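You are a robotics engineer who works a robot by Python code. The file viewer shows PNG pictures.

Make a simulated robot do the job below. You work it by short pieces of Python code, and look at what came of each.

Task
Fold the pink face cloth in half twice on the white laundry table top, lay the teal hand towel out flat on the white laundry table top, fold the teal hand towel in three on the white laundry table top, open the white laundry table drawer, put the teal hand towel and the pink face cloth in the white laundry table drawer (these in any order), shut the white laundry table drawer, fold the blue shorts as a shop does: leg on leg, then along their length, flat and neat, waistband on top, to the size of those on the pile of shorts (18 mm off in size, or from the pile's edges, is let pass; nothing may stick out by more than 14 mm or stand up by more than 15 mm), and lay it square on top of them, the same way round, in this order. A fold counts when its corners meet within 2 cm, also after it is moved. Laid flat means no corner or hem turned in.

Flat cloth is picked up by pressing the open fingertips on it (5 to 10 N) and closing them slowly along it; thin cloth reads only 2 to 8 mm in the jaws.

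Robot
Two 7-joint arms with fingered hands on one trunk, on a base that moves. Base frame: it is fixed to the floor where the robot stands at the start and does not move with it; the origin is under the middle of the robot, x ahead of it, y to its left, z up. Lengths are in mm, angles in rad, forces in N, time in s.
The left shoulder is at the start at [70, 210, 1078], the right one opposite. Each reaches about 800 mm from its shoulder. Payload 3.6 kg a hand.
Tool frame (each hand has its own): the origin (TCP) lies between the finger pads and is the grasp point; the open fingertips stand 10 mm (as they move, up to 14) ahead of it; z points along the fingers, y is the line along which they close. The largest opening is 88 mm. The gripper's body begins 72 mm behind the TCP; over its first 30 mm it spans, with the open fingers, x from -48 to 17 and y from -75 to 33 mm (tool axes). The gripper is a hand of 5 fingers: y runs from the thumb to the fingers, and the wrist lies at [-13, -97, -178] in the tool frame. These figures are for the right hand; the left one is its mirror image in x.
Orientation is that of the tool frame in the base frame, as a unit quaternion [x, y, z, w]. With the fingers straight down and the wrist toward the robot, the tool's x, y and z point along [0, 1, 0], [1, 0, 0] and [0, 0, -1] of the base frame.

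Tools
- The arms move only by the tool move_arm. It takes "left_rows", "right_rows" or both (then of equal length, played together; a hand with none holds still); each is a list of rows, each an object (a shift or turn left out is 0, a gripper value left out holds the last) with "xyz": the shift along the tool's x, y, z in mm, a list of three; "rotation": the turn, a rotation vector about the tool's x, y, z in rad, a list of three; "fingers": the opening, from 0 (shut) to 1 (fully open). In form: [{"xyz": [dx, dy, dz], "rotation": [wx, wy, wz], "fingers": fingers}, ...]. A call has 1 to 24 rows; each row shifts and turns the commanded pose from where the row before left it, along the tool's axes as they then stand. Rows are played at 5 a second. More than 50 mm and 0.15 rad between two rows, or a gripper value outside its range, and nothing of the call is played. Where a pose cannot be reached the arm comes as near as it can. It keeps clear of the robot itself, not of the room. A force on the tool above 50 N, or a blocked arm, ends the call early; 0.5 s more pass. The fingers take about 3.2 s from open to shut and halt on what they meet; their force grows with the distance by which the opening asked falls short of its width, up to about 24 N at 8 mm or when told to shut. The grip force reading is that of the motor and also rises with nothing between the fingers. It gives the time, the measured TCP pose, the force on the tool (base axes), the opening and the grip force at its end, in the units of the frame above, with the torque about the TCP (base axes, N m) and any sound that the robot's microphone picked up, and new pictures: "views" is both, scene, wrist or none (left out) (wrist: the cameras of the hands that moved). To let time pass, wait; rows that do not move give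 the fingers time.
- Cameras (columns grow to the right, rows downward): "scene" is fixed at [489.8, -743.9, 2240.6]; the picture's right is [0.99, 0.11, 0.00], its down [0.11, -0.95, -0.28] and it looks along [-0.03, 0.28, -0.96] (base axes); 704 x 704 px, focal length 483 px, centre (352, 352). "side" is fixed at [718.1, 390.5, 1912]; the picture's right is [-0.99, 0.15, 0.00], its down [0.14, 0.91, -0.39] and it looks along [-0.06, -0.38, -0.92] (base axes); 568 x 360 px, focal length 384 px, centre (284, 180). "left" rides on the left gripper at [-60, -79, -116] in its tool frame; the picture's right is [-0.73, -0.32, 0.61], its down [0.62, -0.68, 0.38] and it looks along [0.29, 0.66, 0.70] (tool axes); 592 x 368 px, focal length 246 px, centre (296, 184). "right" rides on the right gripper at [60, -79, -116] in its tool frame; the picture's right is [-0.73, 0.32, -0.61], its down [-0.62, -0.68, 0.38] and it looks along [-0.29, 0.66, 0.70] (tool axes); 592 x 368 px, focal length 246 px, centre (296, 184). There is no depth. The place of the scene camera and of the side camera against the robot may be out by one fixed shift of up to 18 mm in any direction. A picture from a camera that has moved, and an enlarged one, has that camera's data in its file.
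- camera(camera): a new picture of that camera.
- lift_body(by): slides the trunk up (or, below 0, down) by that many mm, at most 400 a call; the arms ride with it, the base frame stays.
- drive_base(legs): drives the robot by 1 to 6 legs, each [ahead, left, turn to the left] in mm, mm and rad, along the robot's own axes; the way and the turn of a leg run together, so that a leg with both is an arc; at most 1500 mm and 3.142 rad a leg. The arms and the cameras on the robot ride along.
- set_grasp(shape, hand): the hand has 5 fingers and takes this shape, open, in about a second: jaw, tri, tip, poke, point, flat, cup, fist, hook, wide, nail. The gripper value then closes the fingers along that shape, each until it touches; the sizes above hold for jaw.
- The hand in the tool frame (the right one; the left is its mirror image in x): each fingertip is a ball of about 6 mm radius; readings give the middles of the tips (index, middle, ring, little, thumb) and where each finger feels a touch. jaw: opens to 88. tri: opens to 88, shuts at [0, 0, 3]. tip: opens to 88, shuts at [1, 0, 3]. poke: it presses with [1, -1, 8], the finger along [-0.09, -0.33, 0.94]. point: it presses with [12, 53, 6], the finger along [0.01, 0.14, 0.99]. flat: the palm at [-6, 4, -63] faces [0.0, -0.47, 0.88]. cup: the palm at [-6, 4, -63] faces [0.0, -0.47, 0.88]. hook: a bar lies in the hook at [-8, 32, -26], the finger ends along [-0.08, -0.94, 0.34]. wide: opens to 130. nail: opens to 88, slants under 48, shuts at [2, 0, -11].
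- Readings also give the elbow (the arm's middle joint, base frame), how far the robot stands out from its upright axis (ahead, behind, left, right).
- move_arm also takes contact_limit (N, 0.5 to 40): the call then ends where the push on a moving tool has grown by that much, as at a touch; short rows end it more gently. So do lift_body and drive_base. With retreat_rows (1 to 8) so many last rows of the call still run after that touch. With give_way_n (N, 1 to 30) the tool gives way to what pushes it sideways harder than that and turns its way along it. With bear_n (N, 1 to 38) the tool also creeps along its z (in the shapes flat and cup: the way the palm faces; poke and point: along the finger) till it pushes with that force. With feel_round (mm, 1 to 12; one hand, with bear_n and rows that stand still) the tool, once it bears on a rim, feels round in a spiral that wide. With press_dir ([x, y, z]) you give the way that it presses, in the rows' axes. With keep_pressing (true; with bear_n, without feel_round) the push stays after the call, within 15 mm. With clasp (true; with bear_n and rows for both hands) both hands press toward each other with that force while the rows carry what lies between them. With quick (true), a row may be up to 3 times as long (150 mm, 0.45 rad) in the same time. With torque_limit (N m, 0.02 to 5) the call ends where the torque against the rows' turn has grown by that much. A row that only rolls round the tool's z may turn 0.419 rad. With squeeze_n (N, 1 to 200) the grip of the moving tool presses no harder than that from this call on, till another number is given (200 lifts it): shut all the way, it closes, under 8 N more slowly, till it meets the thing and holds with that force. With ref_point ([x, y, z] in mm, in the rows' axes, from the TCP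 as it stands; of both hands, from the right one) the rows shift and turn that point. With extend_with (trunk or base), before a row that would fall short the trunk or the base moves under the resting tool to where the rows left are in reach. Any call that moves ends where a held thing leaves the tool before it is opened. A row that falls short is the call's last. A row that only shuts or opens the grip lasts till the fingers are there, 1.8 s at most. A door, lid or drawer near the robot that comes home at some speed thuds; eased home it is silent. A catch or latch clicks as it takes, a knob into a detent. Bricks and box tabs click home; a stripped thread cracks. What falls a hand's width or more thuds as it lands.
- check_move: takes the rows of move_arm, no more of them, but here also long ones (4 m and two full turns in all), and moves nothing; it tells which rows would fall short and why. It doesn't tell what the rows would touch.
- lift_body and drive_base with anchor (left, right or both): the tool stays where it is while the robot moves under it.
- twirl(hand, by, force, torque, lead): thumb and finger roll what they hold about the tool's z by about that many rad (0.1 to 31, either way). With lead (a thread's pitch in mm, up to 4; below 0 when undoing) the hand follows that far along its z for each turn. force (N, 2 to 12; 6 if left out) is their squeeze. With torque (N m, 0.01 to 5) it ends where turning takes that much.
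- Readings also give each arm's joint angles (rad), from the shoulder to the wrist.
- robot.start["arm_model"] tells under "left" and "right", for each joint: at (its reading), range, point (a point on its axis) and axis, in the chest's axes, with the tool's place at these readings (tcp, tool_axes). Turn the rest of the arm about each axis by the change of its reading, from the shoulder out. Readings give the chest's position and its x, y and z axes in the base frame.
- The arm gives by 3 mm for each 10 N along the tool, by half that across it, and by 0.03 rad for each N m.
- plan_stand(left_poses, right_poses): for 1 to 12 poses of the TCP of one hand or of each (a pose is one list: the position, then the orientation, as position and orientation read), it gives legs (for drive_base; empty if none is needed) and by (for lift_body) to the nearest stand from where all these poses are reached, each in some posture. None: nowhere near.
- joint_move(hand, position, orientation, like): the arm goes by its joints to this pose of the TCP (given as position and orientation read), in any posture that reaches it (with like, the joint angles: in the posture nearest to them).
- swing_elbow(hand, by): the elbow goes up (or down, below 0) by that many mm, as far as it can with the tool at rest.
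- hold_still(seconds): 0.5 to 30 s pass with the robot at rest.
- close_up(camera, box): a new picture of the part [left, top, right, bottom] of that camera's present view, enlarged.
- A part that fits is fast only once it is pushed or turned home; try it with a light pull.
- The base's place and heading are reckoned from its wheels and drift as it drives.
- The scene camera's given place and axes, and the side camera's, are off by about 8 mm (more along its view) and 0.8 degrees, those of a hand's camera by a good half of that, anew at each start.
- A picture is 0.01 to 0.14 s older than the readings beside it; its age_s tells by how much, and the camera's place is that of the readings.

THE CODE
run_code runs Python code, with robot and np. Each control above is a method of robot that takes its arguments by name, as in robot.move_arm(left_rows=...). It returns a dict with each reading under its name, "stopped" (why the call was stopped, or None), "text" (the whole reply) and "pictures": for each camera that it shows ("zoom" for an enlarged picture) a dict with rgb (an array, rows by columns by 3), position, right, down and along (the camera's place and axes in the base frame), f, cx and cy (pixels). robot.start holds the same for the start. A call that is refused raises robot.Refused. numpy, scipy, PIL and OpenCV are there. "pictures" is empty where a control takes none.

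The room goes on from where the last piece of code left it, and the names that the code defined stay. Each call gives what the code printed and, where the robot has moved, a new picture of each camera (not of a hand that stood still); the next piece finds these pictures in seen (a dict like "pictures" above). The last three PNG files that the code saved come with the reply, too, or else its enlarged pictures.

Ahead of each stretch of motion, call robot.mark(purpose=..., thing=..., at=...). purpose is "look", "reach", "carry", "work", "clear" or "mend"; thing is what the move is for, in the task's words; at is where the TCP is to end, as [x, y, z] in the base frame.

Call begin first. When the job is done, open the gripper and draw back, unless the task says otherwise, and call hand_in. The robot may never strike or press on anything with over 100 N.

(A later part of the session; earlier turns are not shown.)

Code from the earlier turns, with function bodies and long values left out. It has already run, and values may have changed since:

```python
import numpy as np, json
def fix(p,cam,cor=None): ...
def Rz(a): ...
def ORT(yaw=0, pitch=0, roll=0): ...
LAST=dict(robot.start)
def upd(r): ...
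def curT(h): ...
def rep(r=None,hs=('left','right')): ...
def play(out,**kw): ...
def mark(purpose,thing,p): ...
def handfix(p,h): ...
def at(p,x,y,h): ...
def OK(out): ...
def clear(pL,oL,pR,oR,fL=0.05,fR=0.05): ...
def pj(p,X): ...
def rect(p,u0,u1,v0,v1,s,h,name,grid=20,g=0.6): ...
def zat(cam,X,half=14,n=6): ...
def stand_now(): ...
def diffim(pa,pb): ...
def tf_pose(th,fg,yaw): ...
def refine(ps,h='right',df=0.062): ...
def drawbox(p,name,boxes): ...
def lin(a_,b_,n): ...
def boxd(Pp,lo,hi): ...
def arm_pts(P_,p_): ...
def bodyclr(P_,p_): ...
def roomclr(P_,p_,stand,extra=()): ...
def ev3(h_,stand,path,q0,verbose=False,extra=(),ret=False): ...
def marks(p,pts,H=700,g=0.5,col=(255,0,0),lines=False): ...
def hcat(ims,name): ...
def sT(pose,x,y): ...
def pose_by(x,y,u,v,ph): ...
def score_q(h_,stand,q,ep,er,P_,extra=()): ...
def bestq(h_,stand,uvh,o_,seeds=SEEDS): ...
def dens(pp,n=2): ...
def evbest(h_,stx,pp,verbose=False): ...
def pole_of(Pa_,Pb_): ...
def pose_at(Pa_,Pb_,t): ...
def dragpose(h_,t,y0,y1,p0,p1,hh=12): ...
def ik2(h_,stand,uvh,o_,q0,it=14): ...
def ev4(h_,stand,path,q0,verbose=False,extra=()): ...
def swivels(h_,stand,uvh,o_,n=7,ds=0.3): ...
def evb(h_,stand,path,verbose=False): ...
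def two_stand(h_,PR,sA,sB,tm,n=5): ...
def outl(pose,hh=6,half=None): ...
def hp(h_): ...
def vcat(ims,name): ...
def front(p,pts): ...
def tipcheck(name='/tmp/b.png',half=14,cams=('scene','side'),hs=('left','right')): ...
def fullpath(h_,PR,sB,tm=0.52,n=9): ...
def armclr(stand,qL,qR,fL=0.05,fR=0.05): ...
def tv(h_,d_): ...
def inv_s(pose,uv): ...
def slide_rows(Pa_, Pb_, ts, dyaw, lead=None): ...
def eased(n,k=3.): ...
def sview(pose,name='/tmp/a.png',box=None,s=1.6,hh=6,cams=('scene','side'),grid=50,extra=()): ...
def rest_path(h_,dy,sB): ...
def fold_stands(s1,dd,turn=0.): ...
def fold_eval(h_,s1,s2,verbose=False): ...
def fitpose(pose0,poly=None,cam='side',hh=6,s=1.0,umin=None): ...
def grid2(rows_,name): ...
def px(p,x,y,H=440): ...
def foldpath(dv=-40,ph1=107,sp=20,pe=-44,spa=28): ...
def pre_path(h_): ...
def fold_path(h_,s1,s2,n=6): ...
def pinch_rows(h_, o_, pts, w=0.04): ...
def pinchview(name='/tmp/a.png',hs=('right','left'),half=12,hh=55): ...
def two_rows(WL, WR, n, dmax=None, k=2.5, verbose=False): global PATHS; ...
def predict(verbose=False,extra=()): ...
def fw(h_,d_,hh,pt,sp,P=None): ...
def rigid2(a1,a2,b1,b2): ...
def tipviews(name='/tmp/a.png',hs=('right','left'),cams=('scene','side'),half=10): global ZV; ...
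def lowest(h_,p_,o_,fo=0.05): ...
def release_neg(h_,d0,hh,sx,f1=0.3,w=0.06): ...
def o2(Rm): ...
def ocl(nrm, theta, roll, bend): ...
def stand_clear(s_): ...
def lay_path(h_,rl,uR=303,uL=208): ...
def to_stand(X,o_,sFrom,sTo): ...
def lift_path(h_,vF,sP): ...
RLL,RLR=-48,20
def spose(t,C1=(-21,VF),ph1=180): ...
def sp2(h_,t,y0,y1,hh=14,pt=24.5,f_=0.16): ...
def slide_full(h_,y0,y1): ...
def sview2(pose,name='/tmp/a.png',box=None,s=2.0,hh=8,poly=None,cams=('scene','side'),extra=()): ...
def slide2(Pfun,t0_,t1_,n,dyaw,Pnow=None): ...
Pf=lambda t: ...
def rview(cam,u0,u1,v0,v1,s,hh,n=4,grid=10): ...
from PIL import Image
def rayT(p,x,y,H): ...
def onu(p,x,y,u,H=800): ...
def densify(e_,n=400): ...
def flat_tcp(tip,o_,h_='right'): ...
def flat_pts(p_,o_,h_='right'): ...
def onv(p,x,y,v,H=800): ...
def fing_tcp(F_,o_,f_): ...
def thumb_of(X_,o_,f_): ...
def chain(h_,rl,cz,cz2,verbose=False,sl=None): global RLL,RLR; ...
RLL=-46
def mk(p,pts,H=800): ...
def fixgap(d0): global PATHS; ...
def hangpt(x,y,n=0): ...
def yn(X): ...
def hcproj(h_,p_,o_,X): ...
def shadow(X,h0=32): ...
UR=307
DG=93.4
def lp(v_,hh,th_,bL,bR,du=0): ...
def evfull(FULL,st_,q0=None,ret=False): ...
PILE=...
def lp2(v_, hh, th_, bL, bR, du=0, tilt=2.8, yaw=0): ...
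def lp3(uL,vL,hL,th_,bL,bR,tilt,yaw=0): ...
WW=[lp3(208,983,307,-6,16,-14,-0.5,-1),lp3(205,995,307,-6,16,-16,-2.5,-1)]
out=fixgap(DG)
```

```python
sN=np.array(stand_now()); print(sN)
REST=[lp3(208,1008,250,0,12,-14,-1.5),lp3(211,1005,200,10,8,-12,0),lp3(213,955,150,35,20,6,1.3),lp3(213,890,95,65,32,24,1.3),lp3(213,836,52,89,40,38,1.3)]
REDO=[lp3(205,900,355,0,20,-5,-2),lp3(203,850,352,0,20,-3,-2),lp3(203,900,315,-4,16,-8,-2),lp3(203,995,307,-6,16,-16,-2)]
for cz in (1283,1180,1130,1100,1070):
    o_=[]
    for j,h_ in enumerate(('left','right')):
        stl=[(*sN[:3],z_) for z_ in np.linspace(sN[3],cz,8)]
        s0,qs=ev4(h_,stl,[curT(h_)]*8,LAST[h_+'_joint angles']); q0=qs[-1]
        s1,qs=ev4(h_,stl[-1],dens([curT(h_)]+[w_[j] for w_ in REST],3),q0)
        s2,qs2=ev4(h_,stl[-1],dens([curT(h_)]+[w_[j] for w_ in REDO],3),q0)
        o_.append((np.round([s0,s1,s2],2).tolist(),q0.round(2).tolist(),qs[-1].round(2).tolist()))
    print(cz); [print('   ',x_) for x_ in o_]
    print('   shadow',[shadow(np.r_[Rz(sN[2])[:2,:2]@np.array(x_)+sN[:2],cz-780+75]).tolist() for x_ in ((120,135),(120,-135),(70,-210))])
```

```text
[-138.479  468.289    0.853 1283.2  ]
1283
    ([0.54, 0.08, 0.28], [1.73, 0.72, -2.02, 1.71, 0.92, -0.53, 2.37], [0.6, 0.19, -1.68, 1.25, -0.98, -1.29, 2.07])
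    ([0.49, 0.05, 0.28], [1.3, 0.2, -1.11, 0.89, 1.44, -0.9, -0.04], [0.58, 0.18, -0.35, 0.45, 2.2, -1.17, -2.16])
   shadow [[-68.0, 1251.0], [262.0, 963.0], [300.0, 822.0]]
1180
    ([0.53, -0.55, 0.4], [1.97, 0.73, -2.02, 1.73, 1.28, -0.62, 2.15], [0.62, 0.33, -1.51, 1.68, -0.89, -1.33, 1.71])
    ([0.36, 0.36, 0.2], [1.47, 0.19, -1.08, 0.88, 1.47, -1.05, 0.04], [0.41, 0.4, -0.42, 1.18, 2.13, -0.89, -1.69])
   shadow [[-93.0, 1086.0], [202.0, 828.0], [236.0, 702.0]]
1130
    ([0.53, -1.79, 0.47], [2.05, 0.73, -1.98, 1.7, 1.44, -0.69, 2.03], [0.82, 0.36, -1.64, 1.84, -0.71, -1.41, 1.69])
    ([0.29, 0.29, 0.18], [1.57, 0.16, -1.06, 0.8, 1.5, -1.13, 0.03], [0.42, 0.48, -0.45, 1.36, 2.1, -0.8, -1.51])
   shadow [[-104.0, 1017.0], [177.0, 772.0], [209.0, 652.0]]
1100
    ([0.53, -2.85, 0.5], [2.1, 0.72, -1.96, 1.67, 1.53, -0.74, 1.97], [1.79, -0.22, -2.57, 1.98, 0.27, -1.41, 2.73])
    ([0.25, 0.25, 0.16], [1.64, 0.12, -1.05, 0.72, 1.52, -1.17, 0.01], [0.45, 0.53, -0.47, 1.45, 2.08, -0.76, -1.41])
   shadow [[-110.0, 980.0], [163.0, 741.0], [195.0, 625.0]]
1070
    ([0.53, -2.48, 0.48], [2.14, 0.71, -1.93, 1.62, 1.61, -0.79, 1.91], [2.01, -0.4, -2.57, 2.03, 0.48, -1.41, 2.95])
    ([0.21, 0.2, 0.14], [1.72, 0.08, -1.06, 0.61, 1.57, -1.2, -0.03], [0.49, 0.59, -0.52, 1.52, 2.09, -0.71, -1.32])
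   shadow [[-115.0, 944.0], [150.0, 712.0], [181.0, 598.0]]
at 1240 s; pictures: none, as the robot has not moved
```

```python
for cz in (1130,1100):
    stl=[(*sN[:3],z_) for z_ in np.linspace(sN[3],cz,8)]; q0={}
    for h_ in ('left','right'): q0[h_]=ev4(h_,stl,[curT(h_)]*8,LAST[h_+'_joint angles'])[1][-1]
    if cz==1130: ev4('left',stl[-1],dens([curT('left')]+[w_[0] for w_ in REST],2),q0['left'],True)
    for bl in [(12,8,20,32,40),(12,25,45,50,40),(20,35,55,55,42),(5,-5,0,15,38),(0,-15,-10,10,35)]:
        RR=[lp3(208,1008,250,0,bl[0],-14,-1.5),lp3(211,1005,200,10,bl[1],-12,0),lp3(213,955,150,35,bl[2],6,1.3),lp3(213,890,95,65,bl[3],24,1.3),lp3(213,836,52,89,bl[4],38,1.3)]
        s1,qs=ev4('left',stl[-1],dens([curT('left')]+[w_[0] for w_ in RR],3),q0['left']); print(cz,bl,round(s1,2),qs[-1].round(2))
```

```text
l [205. 995. 307.] [ 76. -17. -51.] s 0.58 err 0 body 141 room 348 [ 2.05  0.73 -1.98  1.7   1.44 -0.69  2.03] el [291. 394. 106.]
l [ 206. 1001.  278.] [ 79. -12. -50.] s 0.52 err 0 body 140 room 328 [ 2.04  0.71 -2.04  1.74  1.23 -0.67  2.21] el [296. 389. 102.]
l [ 208. 1008.  250.] [ 81.  -8. -48.] s 0.49 err 0 body 139 room 298 [ 1.99  0.69 -2.08  1.76  1.   -0.7   2.37] el [304. 384.  93.]
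l [ 210. 1006.  225.] [ 83.  -2. -47.] s 0.47 err 0 body 138 room 270 [ 1.94  0.66 -2.09  1.81  0.75 -0.78  2.53] el [313. 378.  81.]
l [ 211. 1005.  200.] [ 84.   4. -45.] s 0.36 err 0 body 136 room 240 [ 1.88  0.62 -2.11  1.83  0.55 -0.89  2.64] el [323. 368.  66.]
l [212. 980. 175.] [ 80.  12. -42.] s 0.34 err 0 body 133 room 211 [ 1.83  0.58 -2.14  1.89  0.38 -0.99  2.66] el [333. 356.  56.]
l [213. 955. 150.] [ 75.  20. -38.] s 0.30 err 0 body 129 room 180 [ 1.78  0.51 -2.19  1.94  0.21 -1.12  2.68] el [343. 340.  43.]
l [213. 922. 122.] [ 69.  29. -30.] s 0.12 err 0 body 118 room 148 [ 1.75  0.39 -2.28  1.96  0.11 -1.29  2.65] el [359. 305.  34.]
l [213. 890.  95.] [ 62.  38. -22.] s -0.56 err 16 body 108 room 108 [ 1.66  0.26 -2.33  1.95  0.   -1.41  2.59] el [370. 268.   8.]
l [213. 863.  74.] [ 54.  43. -12.] s -1.67 err 48 body 102 room 77 [ 1.52  0.21 -2.29  1.94 -0.1  -1.41  2.39] el [371. 252. -32.]
l [213. 836.  52.] [46. 49. -1.] s -1.79 err 51 body 96 room 47 [ 1.11  0.3  -1.97  1.86 -0.5  -1.41  1.93] el [ 332.  275. -143.]
1130 (12, 8, 20, 32, 40) -1.79 [ 0.82  0.36 -1.64  1.84 -0.71 -1.41  1.69]
1130 (12, 25, 45, 50, 40) -2.15 [ 1.19  0.27 -2.07  1.88 -0.42 -1.41  2.01]
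1130 (20, 35, 55, 55, 42) -2.08 [ 1.22  0.26 -2.07  1.89 -0.37 -1.41  2.02]
1130 (5, -5, 0, 15, 38) -1.63 [ 0.43  0.3  -1.22  1.82 -0.98 -1.19  1.46]
1130 (0, -15, -10, 10, 35) -2.75 [ 0.41  0.3  -1.22  1.79 -1.07 -1.17  1.51]
1100 (12, 8, 20, 32, 40) -2.85 [ 1.79 -0.22 -2.57  1.98  0.27 -1.41  2.73]
1100 (12, 25, 45, 50, 40) -3.12 [ 1.66 -0.04 -2.46  2.    0.07 -1.41  2.5 ]
1100 (20, 35, 55, 55, 42) -2.79 [ 1.69 -0.05 -2.46  1.99  0.12 -1.41  2.52]
1100 (5, -5, 0, 15, 38) -2.41 [ 0.47  0.31 -1.21  1.9  -0.92 -1.23  1.37]
1100 (0, -15, -10, 10, 35) -3.43 [ 0.43  0.3  -1.19  1.88 -1.01 -1.19  1.41]
at 1240 s; pictures: none, as the robot has not moved
```

```python
pSf=fix(robot.camera(camera='scene')['pictures']['scene'],'scene'); pDf=fix(robot.camera(camera='side')['pictures']['side'],'side')
Image.fromarray((np.clip(pSf['rgb'][0:200,220:520]/255.,0,1)**0.55*255).astype(np.uint8)).resize((1200,800),Image.BICUBIC).save('/tmp/a.png')
print('neck base',at(pSf,330,90,578),at(pDf,470,132,578))
for hh in (680,720,760):
    X=at(pSf,361,43,hh); print(hh,X,[np.round(pj(pSf,X-[0,0,d_])).tolist() for d_ in (100,150,200,300)])
print('hem outer',np.round(pj(pSf,(115,868,28))),'hem inner',np.round(pj(pSf,(314,890,34))),'fold outer',np.round(pj(pSf,(120,1005,34))))
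```

```text
neck base [-95.9 516.6 578. ] [-101.8  510.8  578. ]
680 [-26.7 517.  680. ] [[359.0, 83.0], [359.0, 100.0], [358.0, 116.0], [357.0, 144.0]]
720 [-41.4 473.7 720. ] [[359.0, 84.0], [359.0, 102.0], [358.0, 119.0], [357.0, 148.0]]
760 [-56.1 430.3 760. ] [[359.0, 87.0], [358.0, 105.0], [358.0, 123.0], [357.0, 153.0]]
hem outer [364. 124.] hem inner [415. 105.] fold outer [354.  92.]
at 1240 s; pictures: a.png
```

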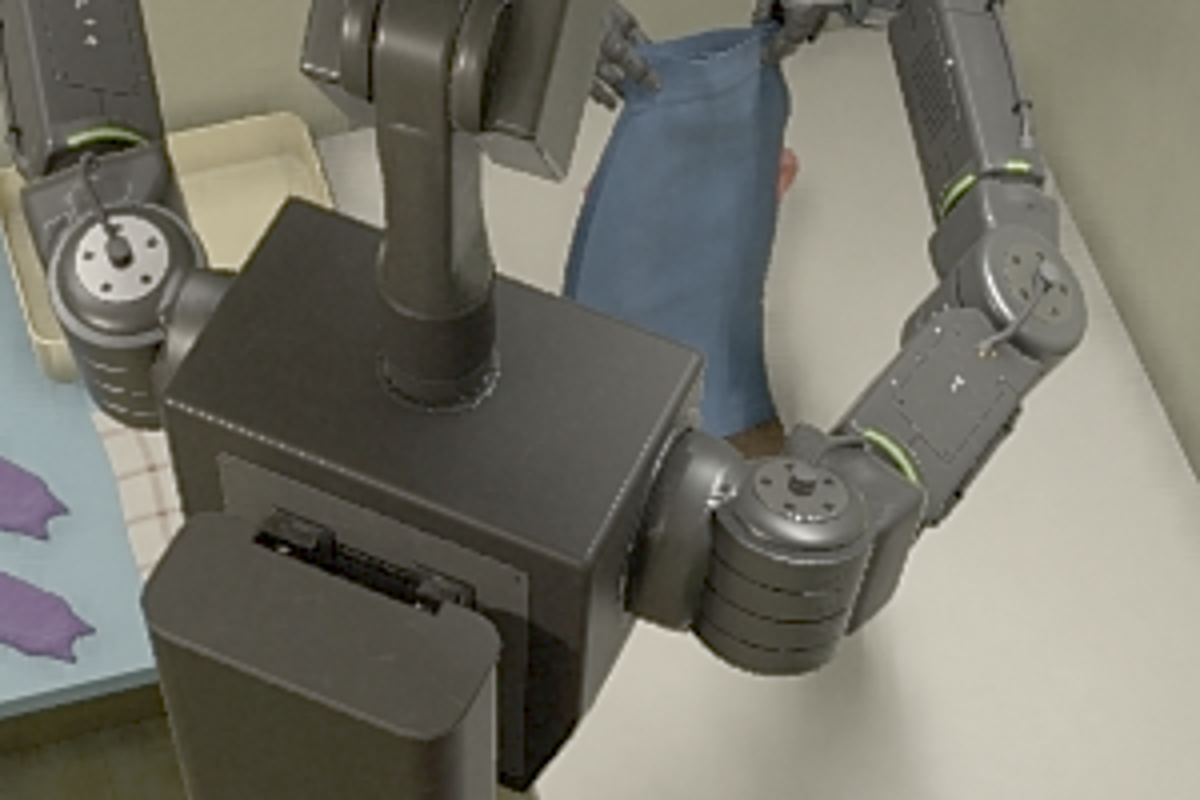

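```python
pS=zat('scene',(300,900,40),14,4); pLz=zat('left',(295,900,40),32,4)
hcat([marks(pS,[(320,890,28),(320,860,25),(314,890,34)],H=700),marks(pLz,[(320,890,28),(320,860,25),(314,890,34)],H=700)],'/tmp/a.png')
```

```text
at 1240 s; pictures: a.png
```

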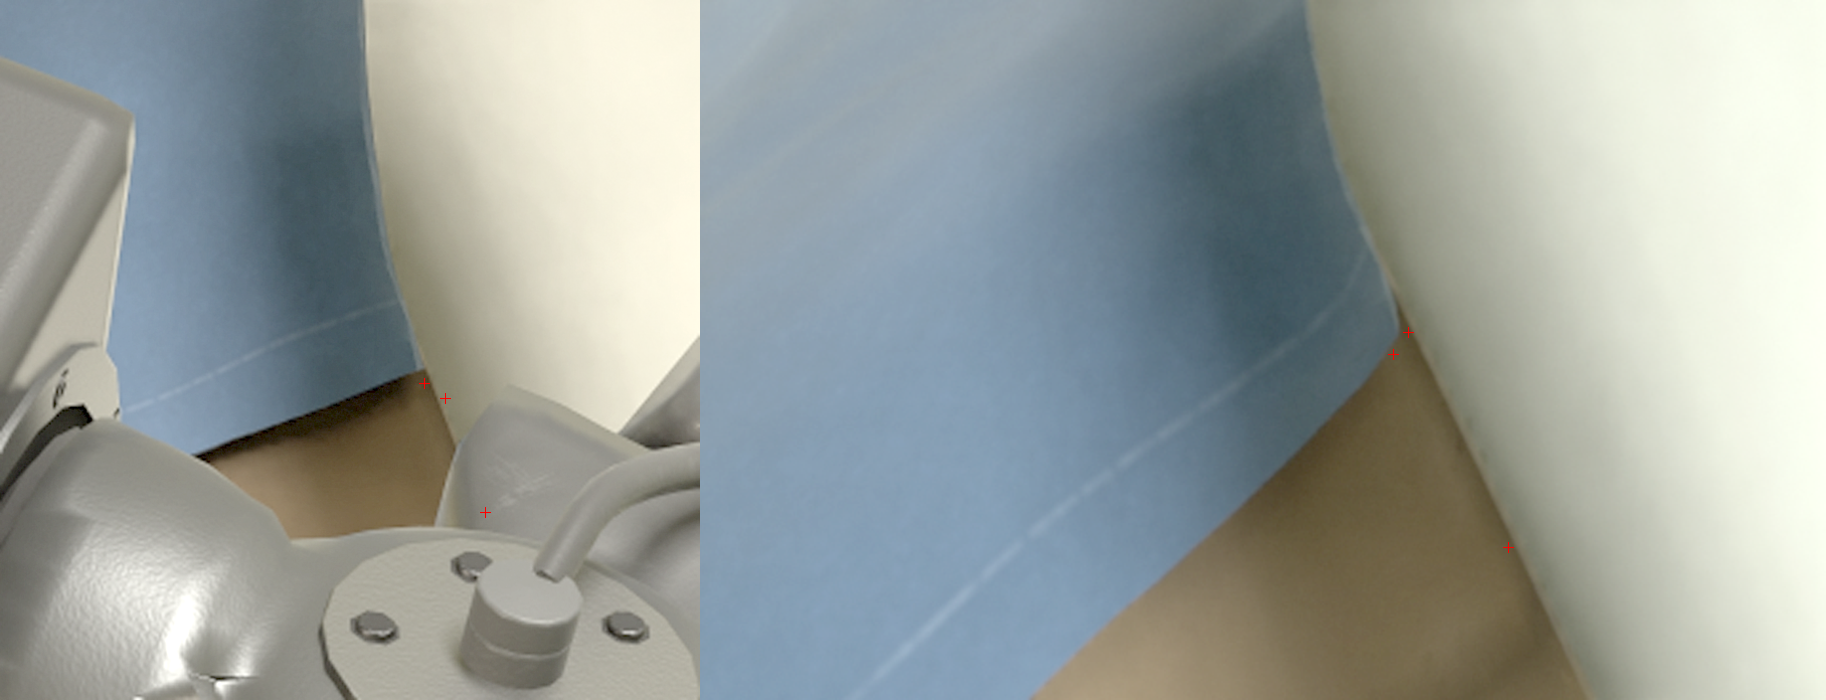

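```python
mark('look','blue shorts',curT('right')[0])
r=upd(robot.lift_body(by=-150,anchor='both')); print(r['stopped']); rep(); print(np.linalg.norm(curT('left')[0]-curT('right')[0]))
pS=zat('scene',(210,920,40),42,4); marks(pS,PILE,H=900,lines=True).save('/tmp/a.png')
rect(pS,80,350,790,1040,3.4,30,None,grid=10,g=0.55).save('/tmp/b.png')
```

```text
None
left T [204.5 995.2 306.7] o [ 76.6 -16.7 -51. ] F [-1.2, 3.0, -0.4] w 3.6 g 5.2 q [ 2.06  0.75 -1.99  1.74  1.41 -0.7   2.07]
right T [298.  994.6 312.2] o [84.   9.3 17.7] F [-0.1, -0.9, -1.0] w 5.4 g 5.2 q [ 1.57  0.19 -1.1   0.87  1.52 -1.1   0.07]
t 1242.8 chest z 1136.6
93.70090714608891
at 1243 s; pictures: scene, side, a.png, b.png
```

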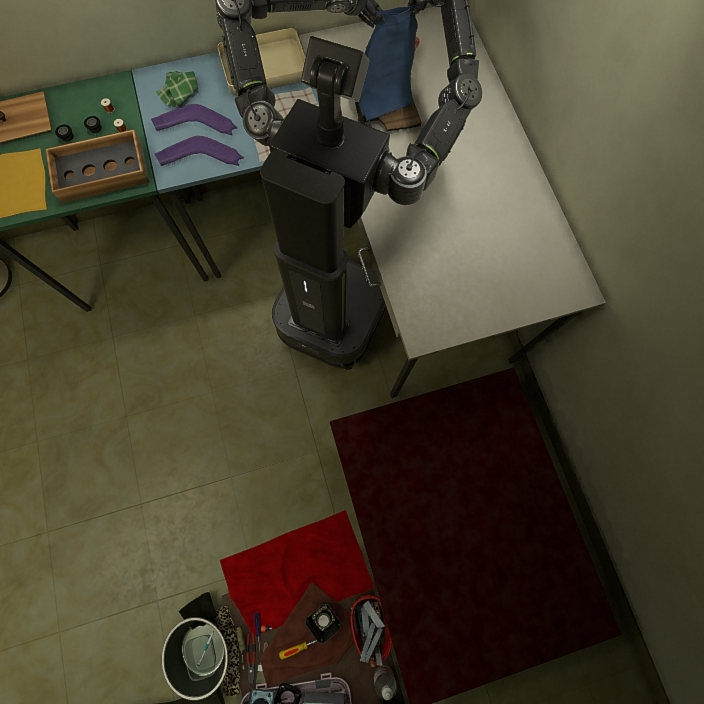

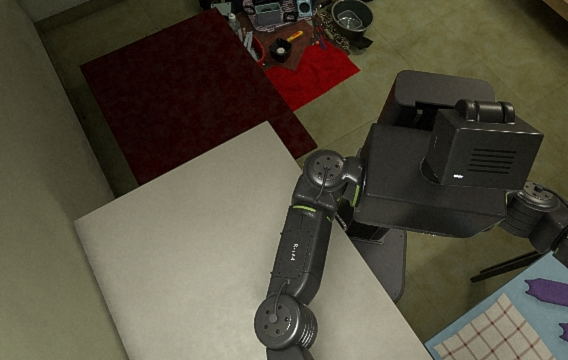

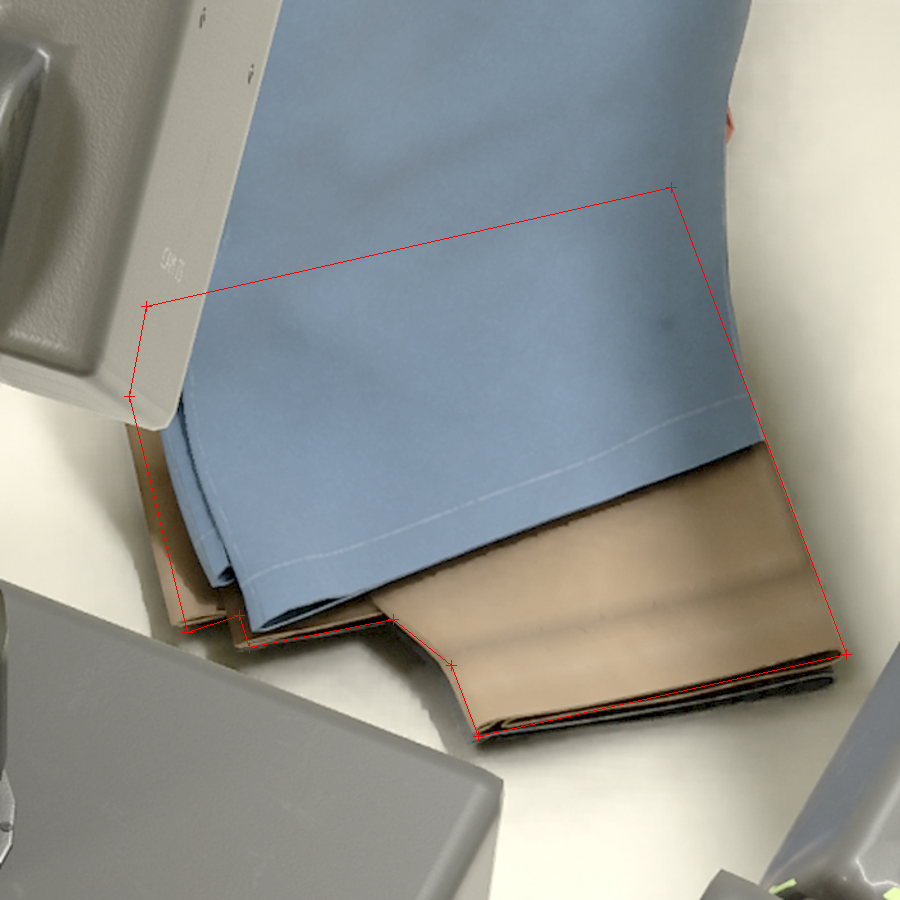

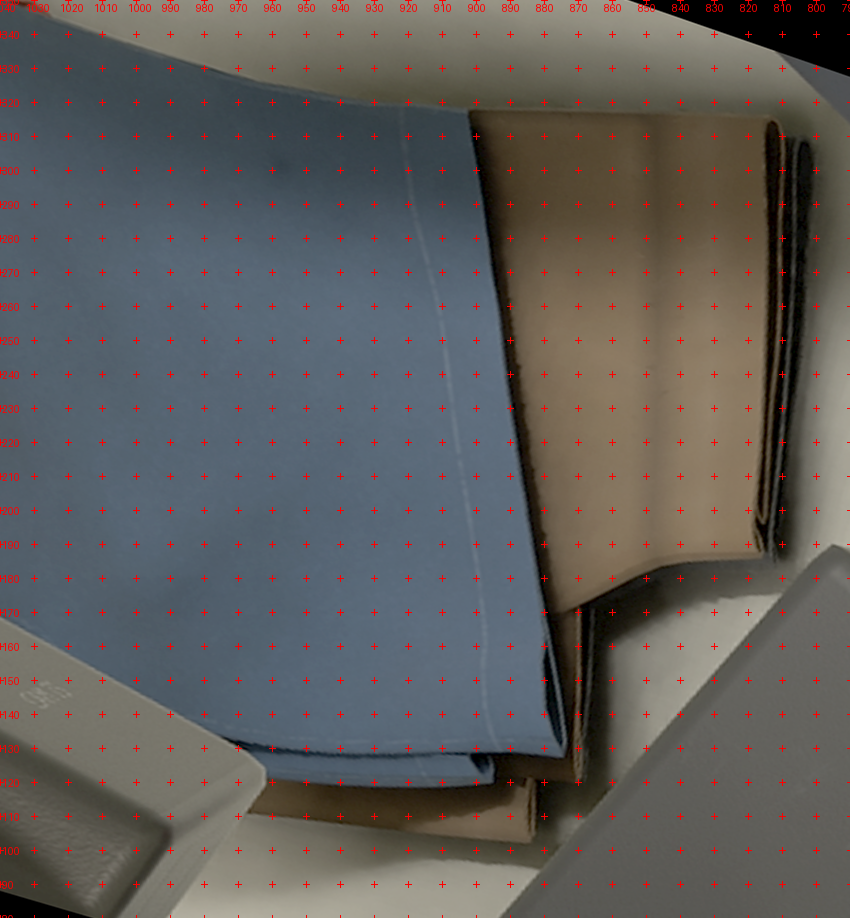

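```python
WW=[lp3(205,950,335,-4,20,-12,-2.5),lp3(206,890,356,0,26,-6,-2.5),lp3(206,846,356,0,30,-3,-2.5)]
W2=[lp3(206,852,338,0,30,-3,-2.5),lp3(206,885,318,-3,30,-6,-2.5),lp3(206,930,308,-5,30,-9,-2.5),lp3(206,968,307,-6,30,-12,-2.5)]
for j,h_ in enumerate(('left','right')):
    s_,qs=ev4(h_,stand_now(),dens([curT(h_)]+[w_[j] for w_ in WW+W2+[lp3(206,990,307,-6,30,-14,-2.5)]],3),LAST[h_+'_joint angles']); print(h_,round(s_,2),qs[-1].round(2))
out=two_rows([w_[0] for w_ in WW],[w_[1] for w_ in WW],13); out=fixgap(DG); predict(); print(OK(out))
print(min(clear(a_[0],a_[1],b_[0],b_[1],0.08,0.08)[0] for a_,b_ in WW+W2))
```

```text
left 0.52 [ 1.91  0.75 -1.85  1.56  1.84 -0.7   1.58]
right 0.22 [ 1.7   0.18 -1.4   0.74  1.86 -1.04 -0.05]
max step [np.float64(14.5), np.float64(14.6)] max turn [np.float64(0.023), np.float64(0.017)] spacing [93.7 93.4 93.4]
left score 0.53 [ 2.18  0.66 -1.88  1.98  1.46 -0.77  2.26]
right score 0.22 [ 1.8   0.65 -1.4   1.4   1.91 -1.18  0.18]
arm clearance 64
13 rows: every row is in reach
left fingertips at the last pose, as now bent (base frame): [[541.0, 556.0, 1135.0], [534.0, 551.0, 1124.0], [521.0, 544.0, 1117.0], [507.0, 545.0, 1114.0], [537.0, 539.0, 1136.0]]
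right fingertips at the last pose, as now bent (base frame): [[613.0, 587.0, 1138.0], [626.0, 594.0, 1134.0], [641.0, 594.0, 1133.0], [655.0, 601.0, 1138.0], [624.0, 576.0, 1138.0]]
True
63.1
at 1243 s; pictures: scene, side
```

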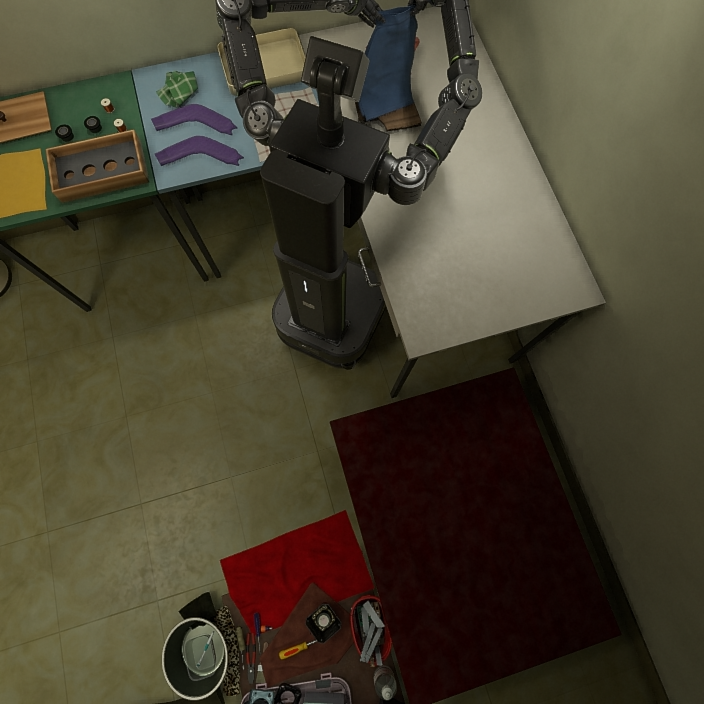

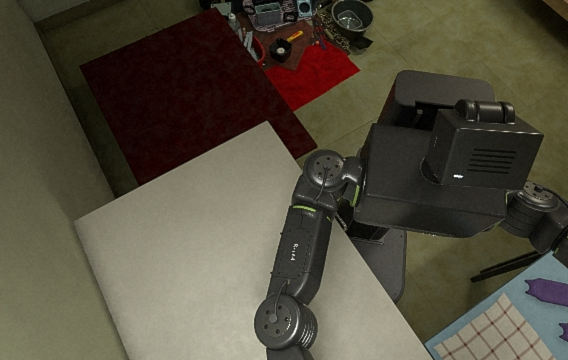

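```python
WW=[lp3(205,950,340,-4,20,-12,-2.5),lp3(206,890,362,0,26,-6,-2.5),lp3(206,846,360,0,30,-3,-2.5)]
out=two_rows([w_[0] for w_ in WW],[w_[1] for w_ in WW],14); out=fixgap(DG); predict()
if OK(out):
    mark('mend','blue shorts',WW[-1][1][0])
    r=play(out); print(r['stopped']); rep()
    if not r['stopped']:
        marks(zat('scene',(210,860,100),50,1),PILE,H=800,lines=True).save('/tmp/c.png')
        out=two_rows([w_[0] for w_ in W2],[w_[1] for w_ in W2],16); out=fixgap(DG); predict()
        if OK(out):
            mark('mend','blue shorts',W2[-1][1][0])
            r=play(out); print(r['stopped']); rep()
            pS=zat('scene',(210,920,40),42,4); marks(pS,PILE,H=900,lines=True).save('/tmp/a.png')
            rect(pS,80,350,790,1040,3.4,30,None,grid=10,g=0.55).save('/tmp/b.png')
```

```text
max step [np.float64(13.6), np.float64(13.7)] max turn [np.float64(0.022), np.float64(0.016)] spacing [93.7 93.4 93.4]
left score 0.54 [ 2.18  0.66 -1.88  1.98  1.48 -0.78  2.25]
right score 0.22 [ 1.82  0.64 -1.42  1.39  1.92 -1.18  0.17]
arm clearance 64
14 rows: every row is in reach
left fingertips at the last pose, as now bent (base frame): [[541.0, 556.0, 1139.0], [534.0, 551.0, 1128.0], [521.0, 544.0, 1121.0], [507.0, 545.0, 1118.0], [537.0, 540.0, 1140.0]]
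right fingertips at the last pose, as now bent (base frame): [[613.0, 587.0, 1142.0], [626.0, 594.0, 1138.0], [641.0, 594.0, 1137.0], [655.0, 601.0, 1142.0], [623.0, 576.0, 1143.0]]
None
left T [207.1 845.  359.3] o [ 66.9 -19.2 -52.1] F [-1.7, 2.2, -0.2] w 3.6 g 5.9 q [ 2.21  0.67 -1.87  2.    1.48 -0.8   2.27]
right T [299.  845.2 363.7] o [89.   2.9 17.6] F [-0.6, -0.5, -0.8] w 5.4 g 5.4 q [ 1.76  0.64 -1.3   1.42  1.84 -1.24  0.22]
t 1246.1 chest z 1133.6
max step [np.float64(11.0), np.float64(11.1)] max turn [np.float64(0.017), np.float64(0.01)] spacing [92.4 93.4 93.4]
left score 0.52 [ 1.95  0.75 -1.87  1.64  1.78 -0.68  1.69]
right score 0.21 [ 1.71  0.26 -1.41  0.87  1.85 -1.07  0.01]
arm clearance 64
16 rows: every row is in reach
left fingertips at the last pose, as now bent (base frame): [[493.0, 669.0, 1086.0], [485.0, 663.0, 1076.0], [474.0, 656.0, 1068.0], [459.0, 656.0, 1064.0], [488.0, 653.0, 1089.0]]
right fingertips at the last pose, as now bent (base frame): [[566.0, 701.0, 1089.0], [579.0, 708.0, 1086.0], [594.0, 707.0, 1084.0], [609.0, 713.0, 1090.0], [576.0, 690.0, 1090.0]]
None
left T [206.  968.7 307.2] o [ 65.4 -24.9 -55.8] F [-1.2, 1.7, 0.2] w 3.0 g 5.2 q [ 1.96  0.78 -1.86  1.68  1.76 -0.69  1.71]
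right T [298.9 968.8 311.2] o [86.5  5.5 17.5] F [0.1, -1.0, -0.3] w 5.4 g 5.3 q [ 1.67  0.27 -1.31  0.92  1.74 -1.11  0.06]
t 1250.6 chest z 1133.2
at 1251 s; pictures: scene, right, left, side, c.png, a.png, b.png
```

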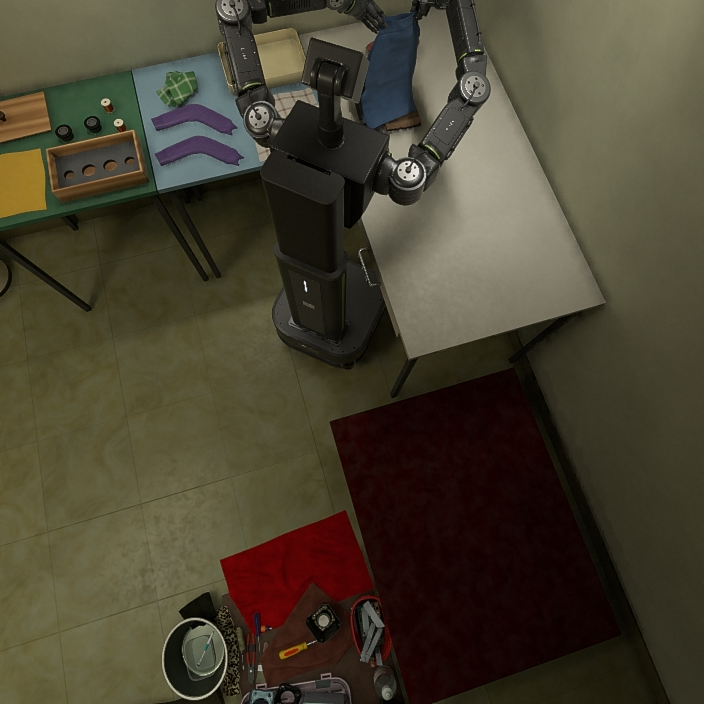

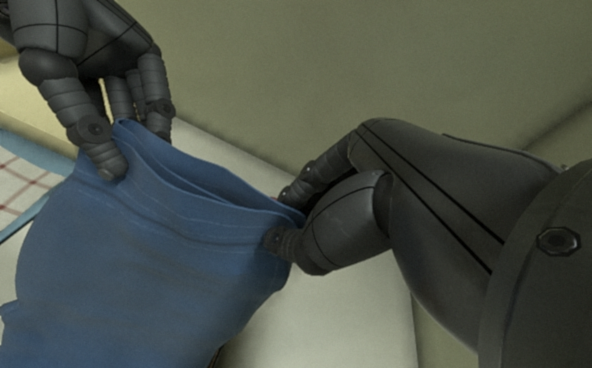

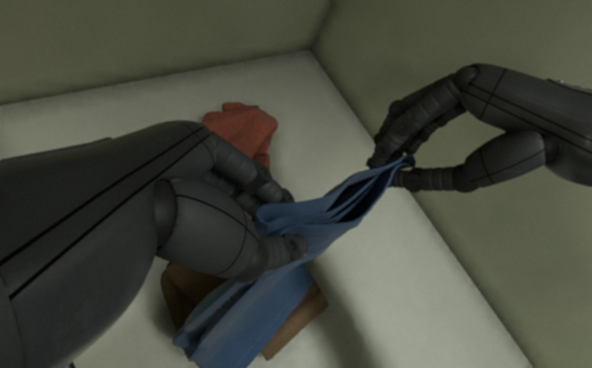

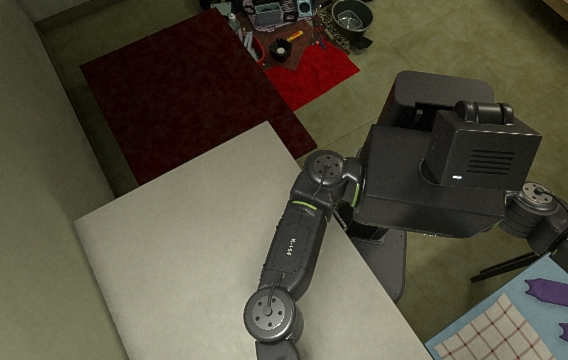

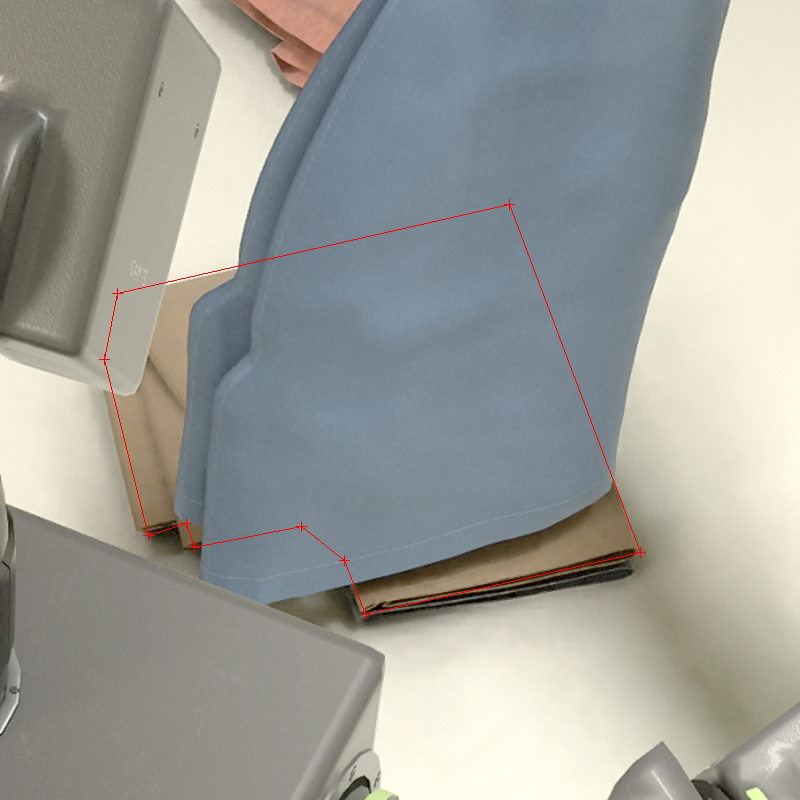

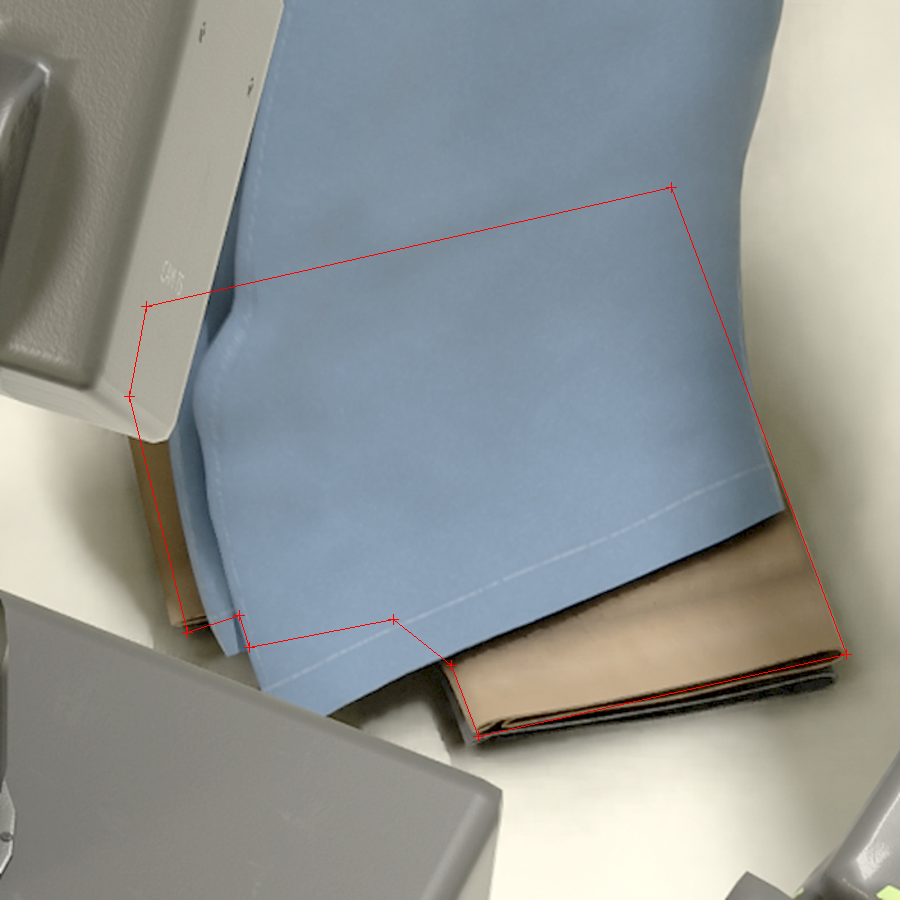

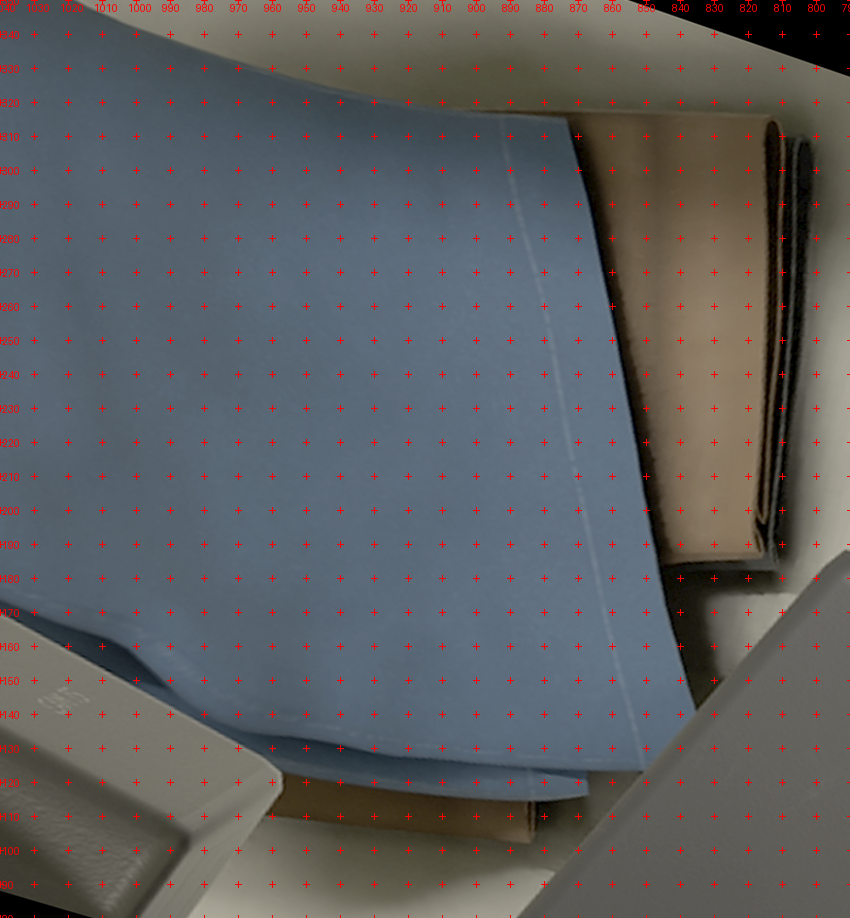

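```python
WW=[lp3(204,977,307,-6,23,-11,-2,-6),lp3(203,986,307,-6,16,-10,-1.5,-12)]
for w_ in WW: print([ (p_[0].round(1),np.round(p_[1],1)) for p_ in w_])
out=two_rows([w_[0] for w_ in WW],[w_[1] for w_ in WW],7); out=fixgap(DG); predict()
def look_pile(hh=30):
    global pS
    pS=zat('scene',(210,920,40),42,4); marks(pS,PILE,H=900,lines=True).save('/tmp/a.png')
    rect(pS,80,350,790,1040,3.4,hh,None,grid=10,g=0.55).save('/tmp/b.png')
if OK(out):
    mark('work','blue shorts',WW[-1][1][0])
    r=play(out); print(r['stopped']); rep(); look_pile()
```

```text
[(array([204., 977., 307.]), array([ 65.9, -20.9, -52.3])), (array([296.9, 967.6, 310.2]), array([80.6,  4.5, 18. ]))]
[(array([203., 986., 307.]), array([ 65.8, -16.6, -49.9])), (array([294.4, 966.8, 309.4]), array([74.8,  3.5, 18.4]))]
max step [np.float64(3.3), np.float64(1.0)] max turn [np.float64(0.033), np.float64(0.038)] spacing [93.1 93.4 93.4]
left score 0.68 [ 1.97  0.75 -1.89  1.63  1.67 -0.69  1.63]
right score 0.30 [ 1.69  0.3  -1.39  1.03  1.63 -1.06  0.37]
arm clearance 64
7 rows: every row is in reach
left fingertips at the last pose, as now bent (base frame): [[484.0, 684.0, 1086.0], [475.0, 680.0, 1075.0], [463.0, 674.0, 1068.0], [448.0, 675.0, 1066.0], [479.0, 668.0, 1088.0]]
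right fingertips at the last pose, as now bent (base frame): [[563.0, 699.0, 1088.0], [577.0, 703.0, 1084.0], [592.0, 699.0, 1082.0], [608.0, 702.0, 1088.0], [571.0, 686.0, 1088.0]]
None
left T [202.5 986.  306.2] o [ 65.9 -16.6 -49.5] F [-0.6, 1.5, -0.8] w 3.0 g 5.3 q [ 1.99  0.78 -1.88  1.67  1.65 -0.71  1.66]
right T [294.8 966.7 309.3] o [74.9  3.5 18.4] F [0.5, -0.1, -0.9] w 5.4 g 5.4 q [ 1.71  0.32 -1.42  1.07  1.64 -1.04  0.4 ]
t 1253.1 chest z 1133.3
at 1253 s; pictures: scene, right, left, side, a.png, b.png
```

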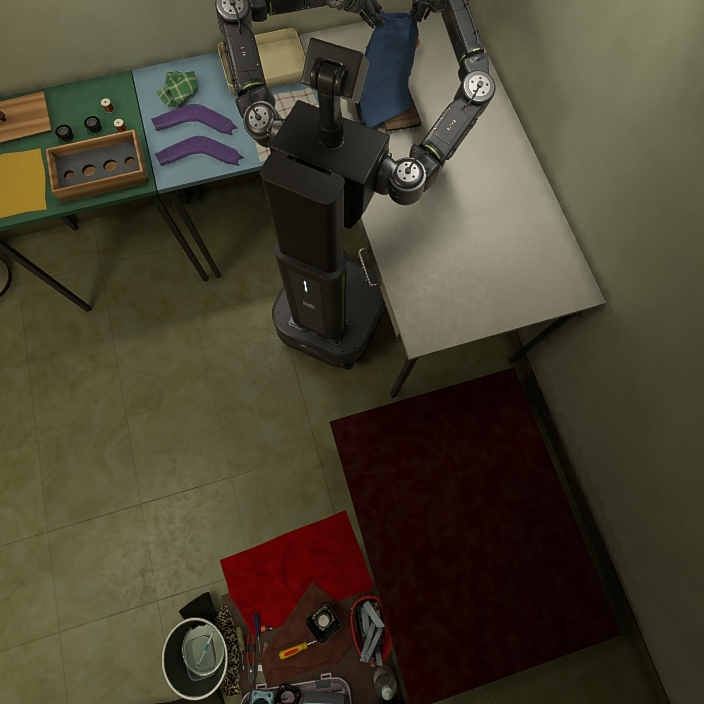

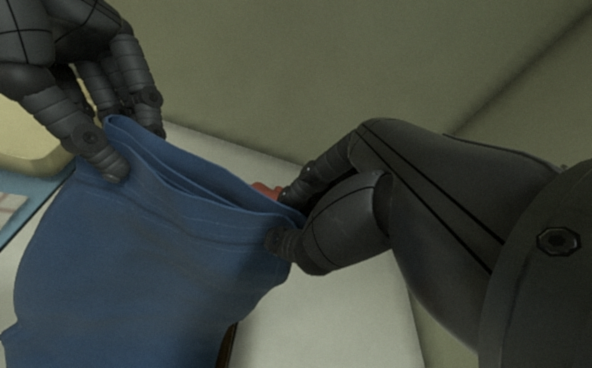

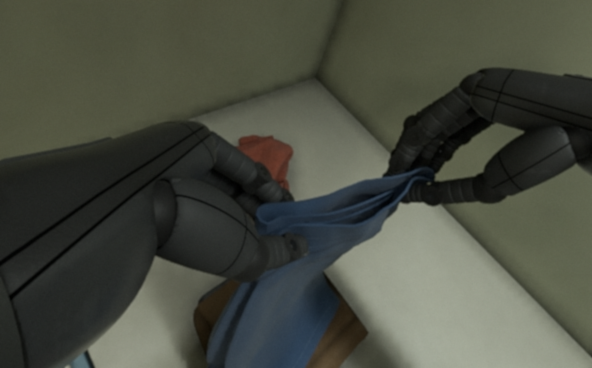

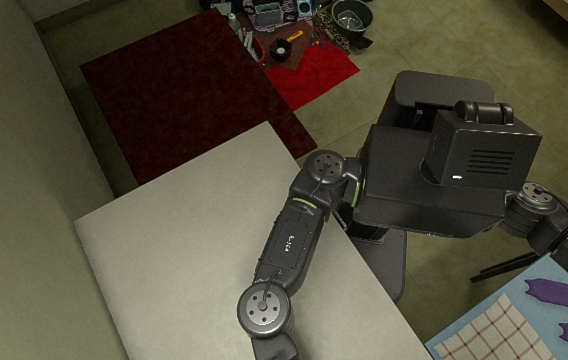

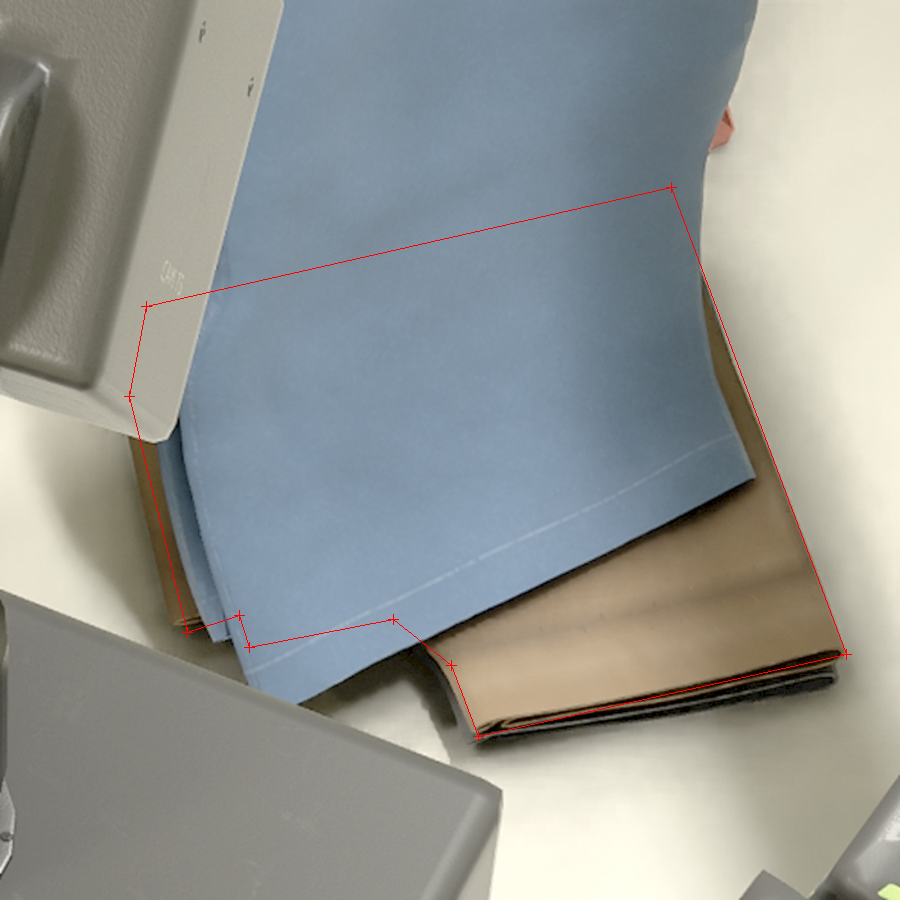

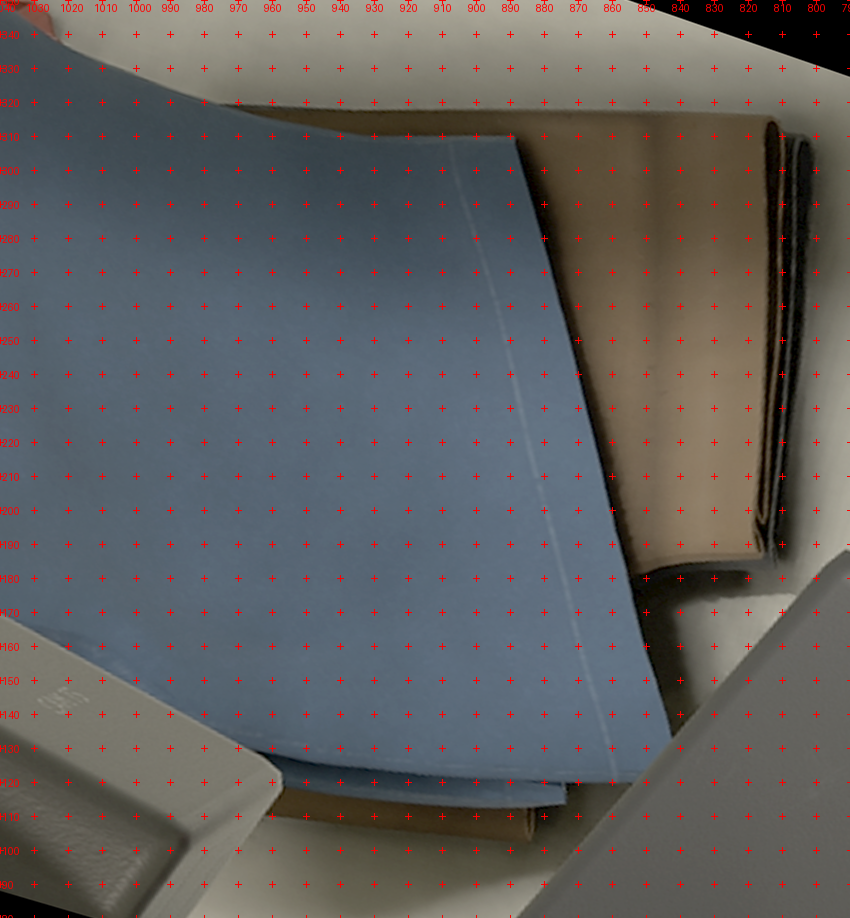

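```python
WW=[lp3(218,993,307,-6,14,-10,-1.5,-6)]
out=two_rows([w_[0] for w_ in WW],[w_[1] for w_ in WW],6); out=fixgap(DG); predict()
if OK(out):
    mark('work','blue shorts',WW[-1][1][0])
    r=play(out); print(r['stopped']); rep(); look_pile()
    pLz=zat('left',(240,885,30),85,3); rect(pLz,120,345,820,960,4.5,32,None,grid=10,g=0.55).save('/tmp/c.png')
```

```text
max step [np.float64(3.9), np.float64(5.3)] max turn [np.float64(0.03), np.float64(0.023)] spacing [94.2 93.6 93.4]
left score 0.63 [ 2.01  0.69 -1.94  1.64  1.49 -0.7   1.91]
right score 0.30 [ 1.69  0.16 -1.34  0.7   1.76 -1.12  0.05]
arm clearance 65
6 rows: every row is in reach
left fingertips at the last pose, as now bent (base frame): [[494.0, 697.0, 1087.0], [486.0, 692.0, 1076.0], [475.0, 685.0, 1069.0], [460.0, 684.0, 1067.0], [492.0, 680.0, 1089.0]]
right fingertips at the last pose, as now bent (base frame): [[571.0, 720.0, 1088.0], [585.0, 726.0, 1084.0], [600.0, 723.0, 1082.0], [615.0, 727.0, 1088.0], [581.0, 708.0, 1088.0]]
None
left T [217.6 992.9 307.1] o [ 73.2 -15.1 -49.5] F [-0.6, 1.8, -0.2] w 3.0 g 5.3 q [ 2.04  0.71 -1.96  1.68  1.47 -0.7   1.94]
right T [311.1 983.7 309.3] o [80.7  3.3 18.5] F [0.1, -0.8, -0.4] w 5.4 g 5.3 q [ 1.69  0.19 -1.34  0.77  1.74 -1.11  0.1 ]
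t 1255.0 chest z 1133.8
at 1255 s; pictures: scene, right, left, side, a.png, b.png, c.png
```

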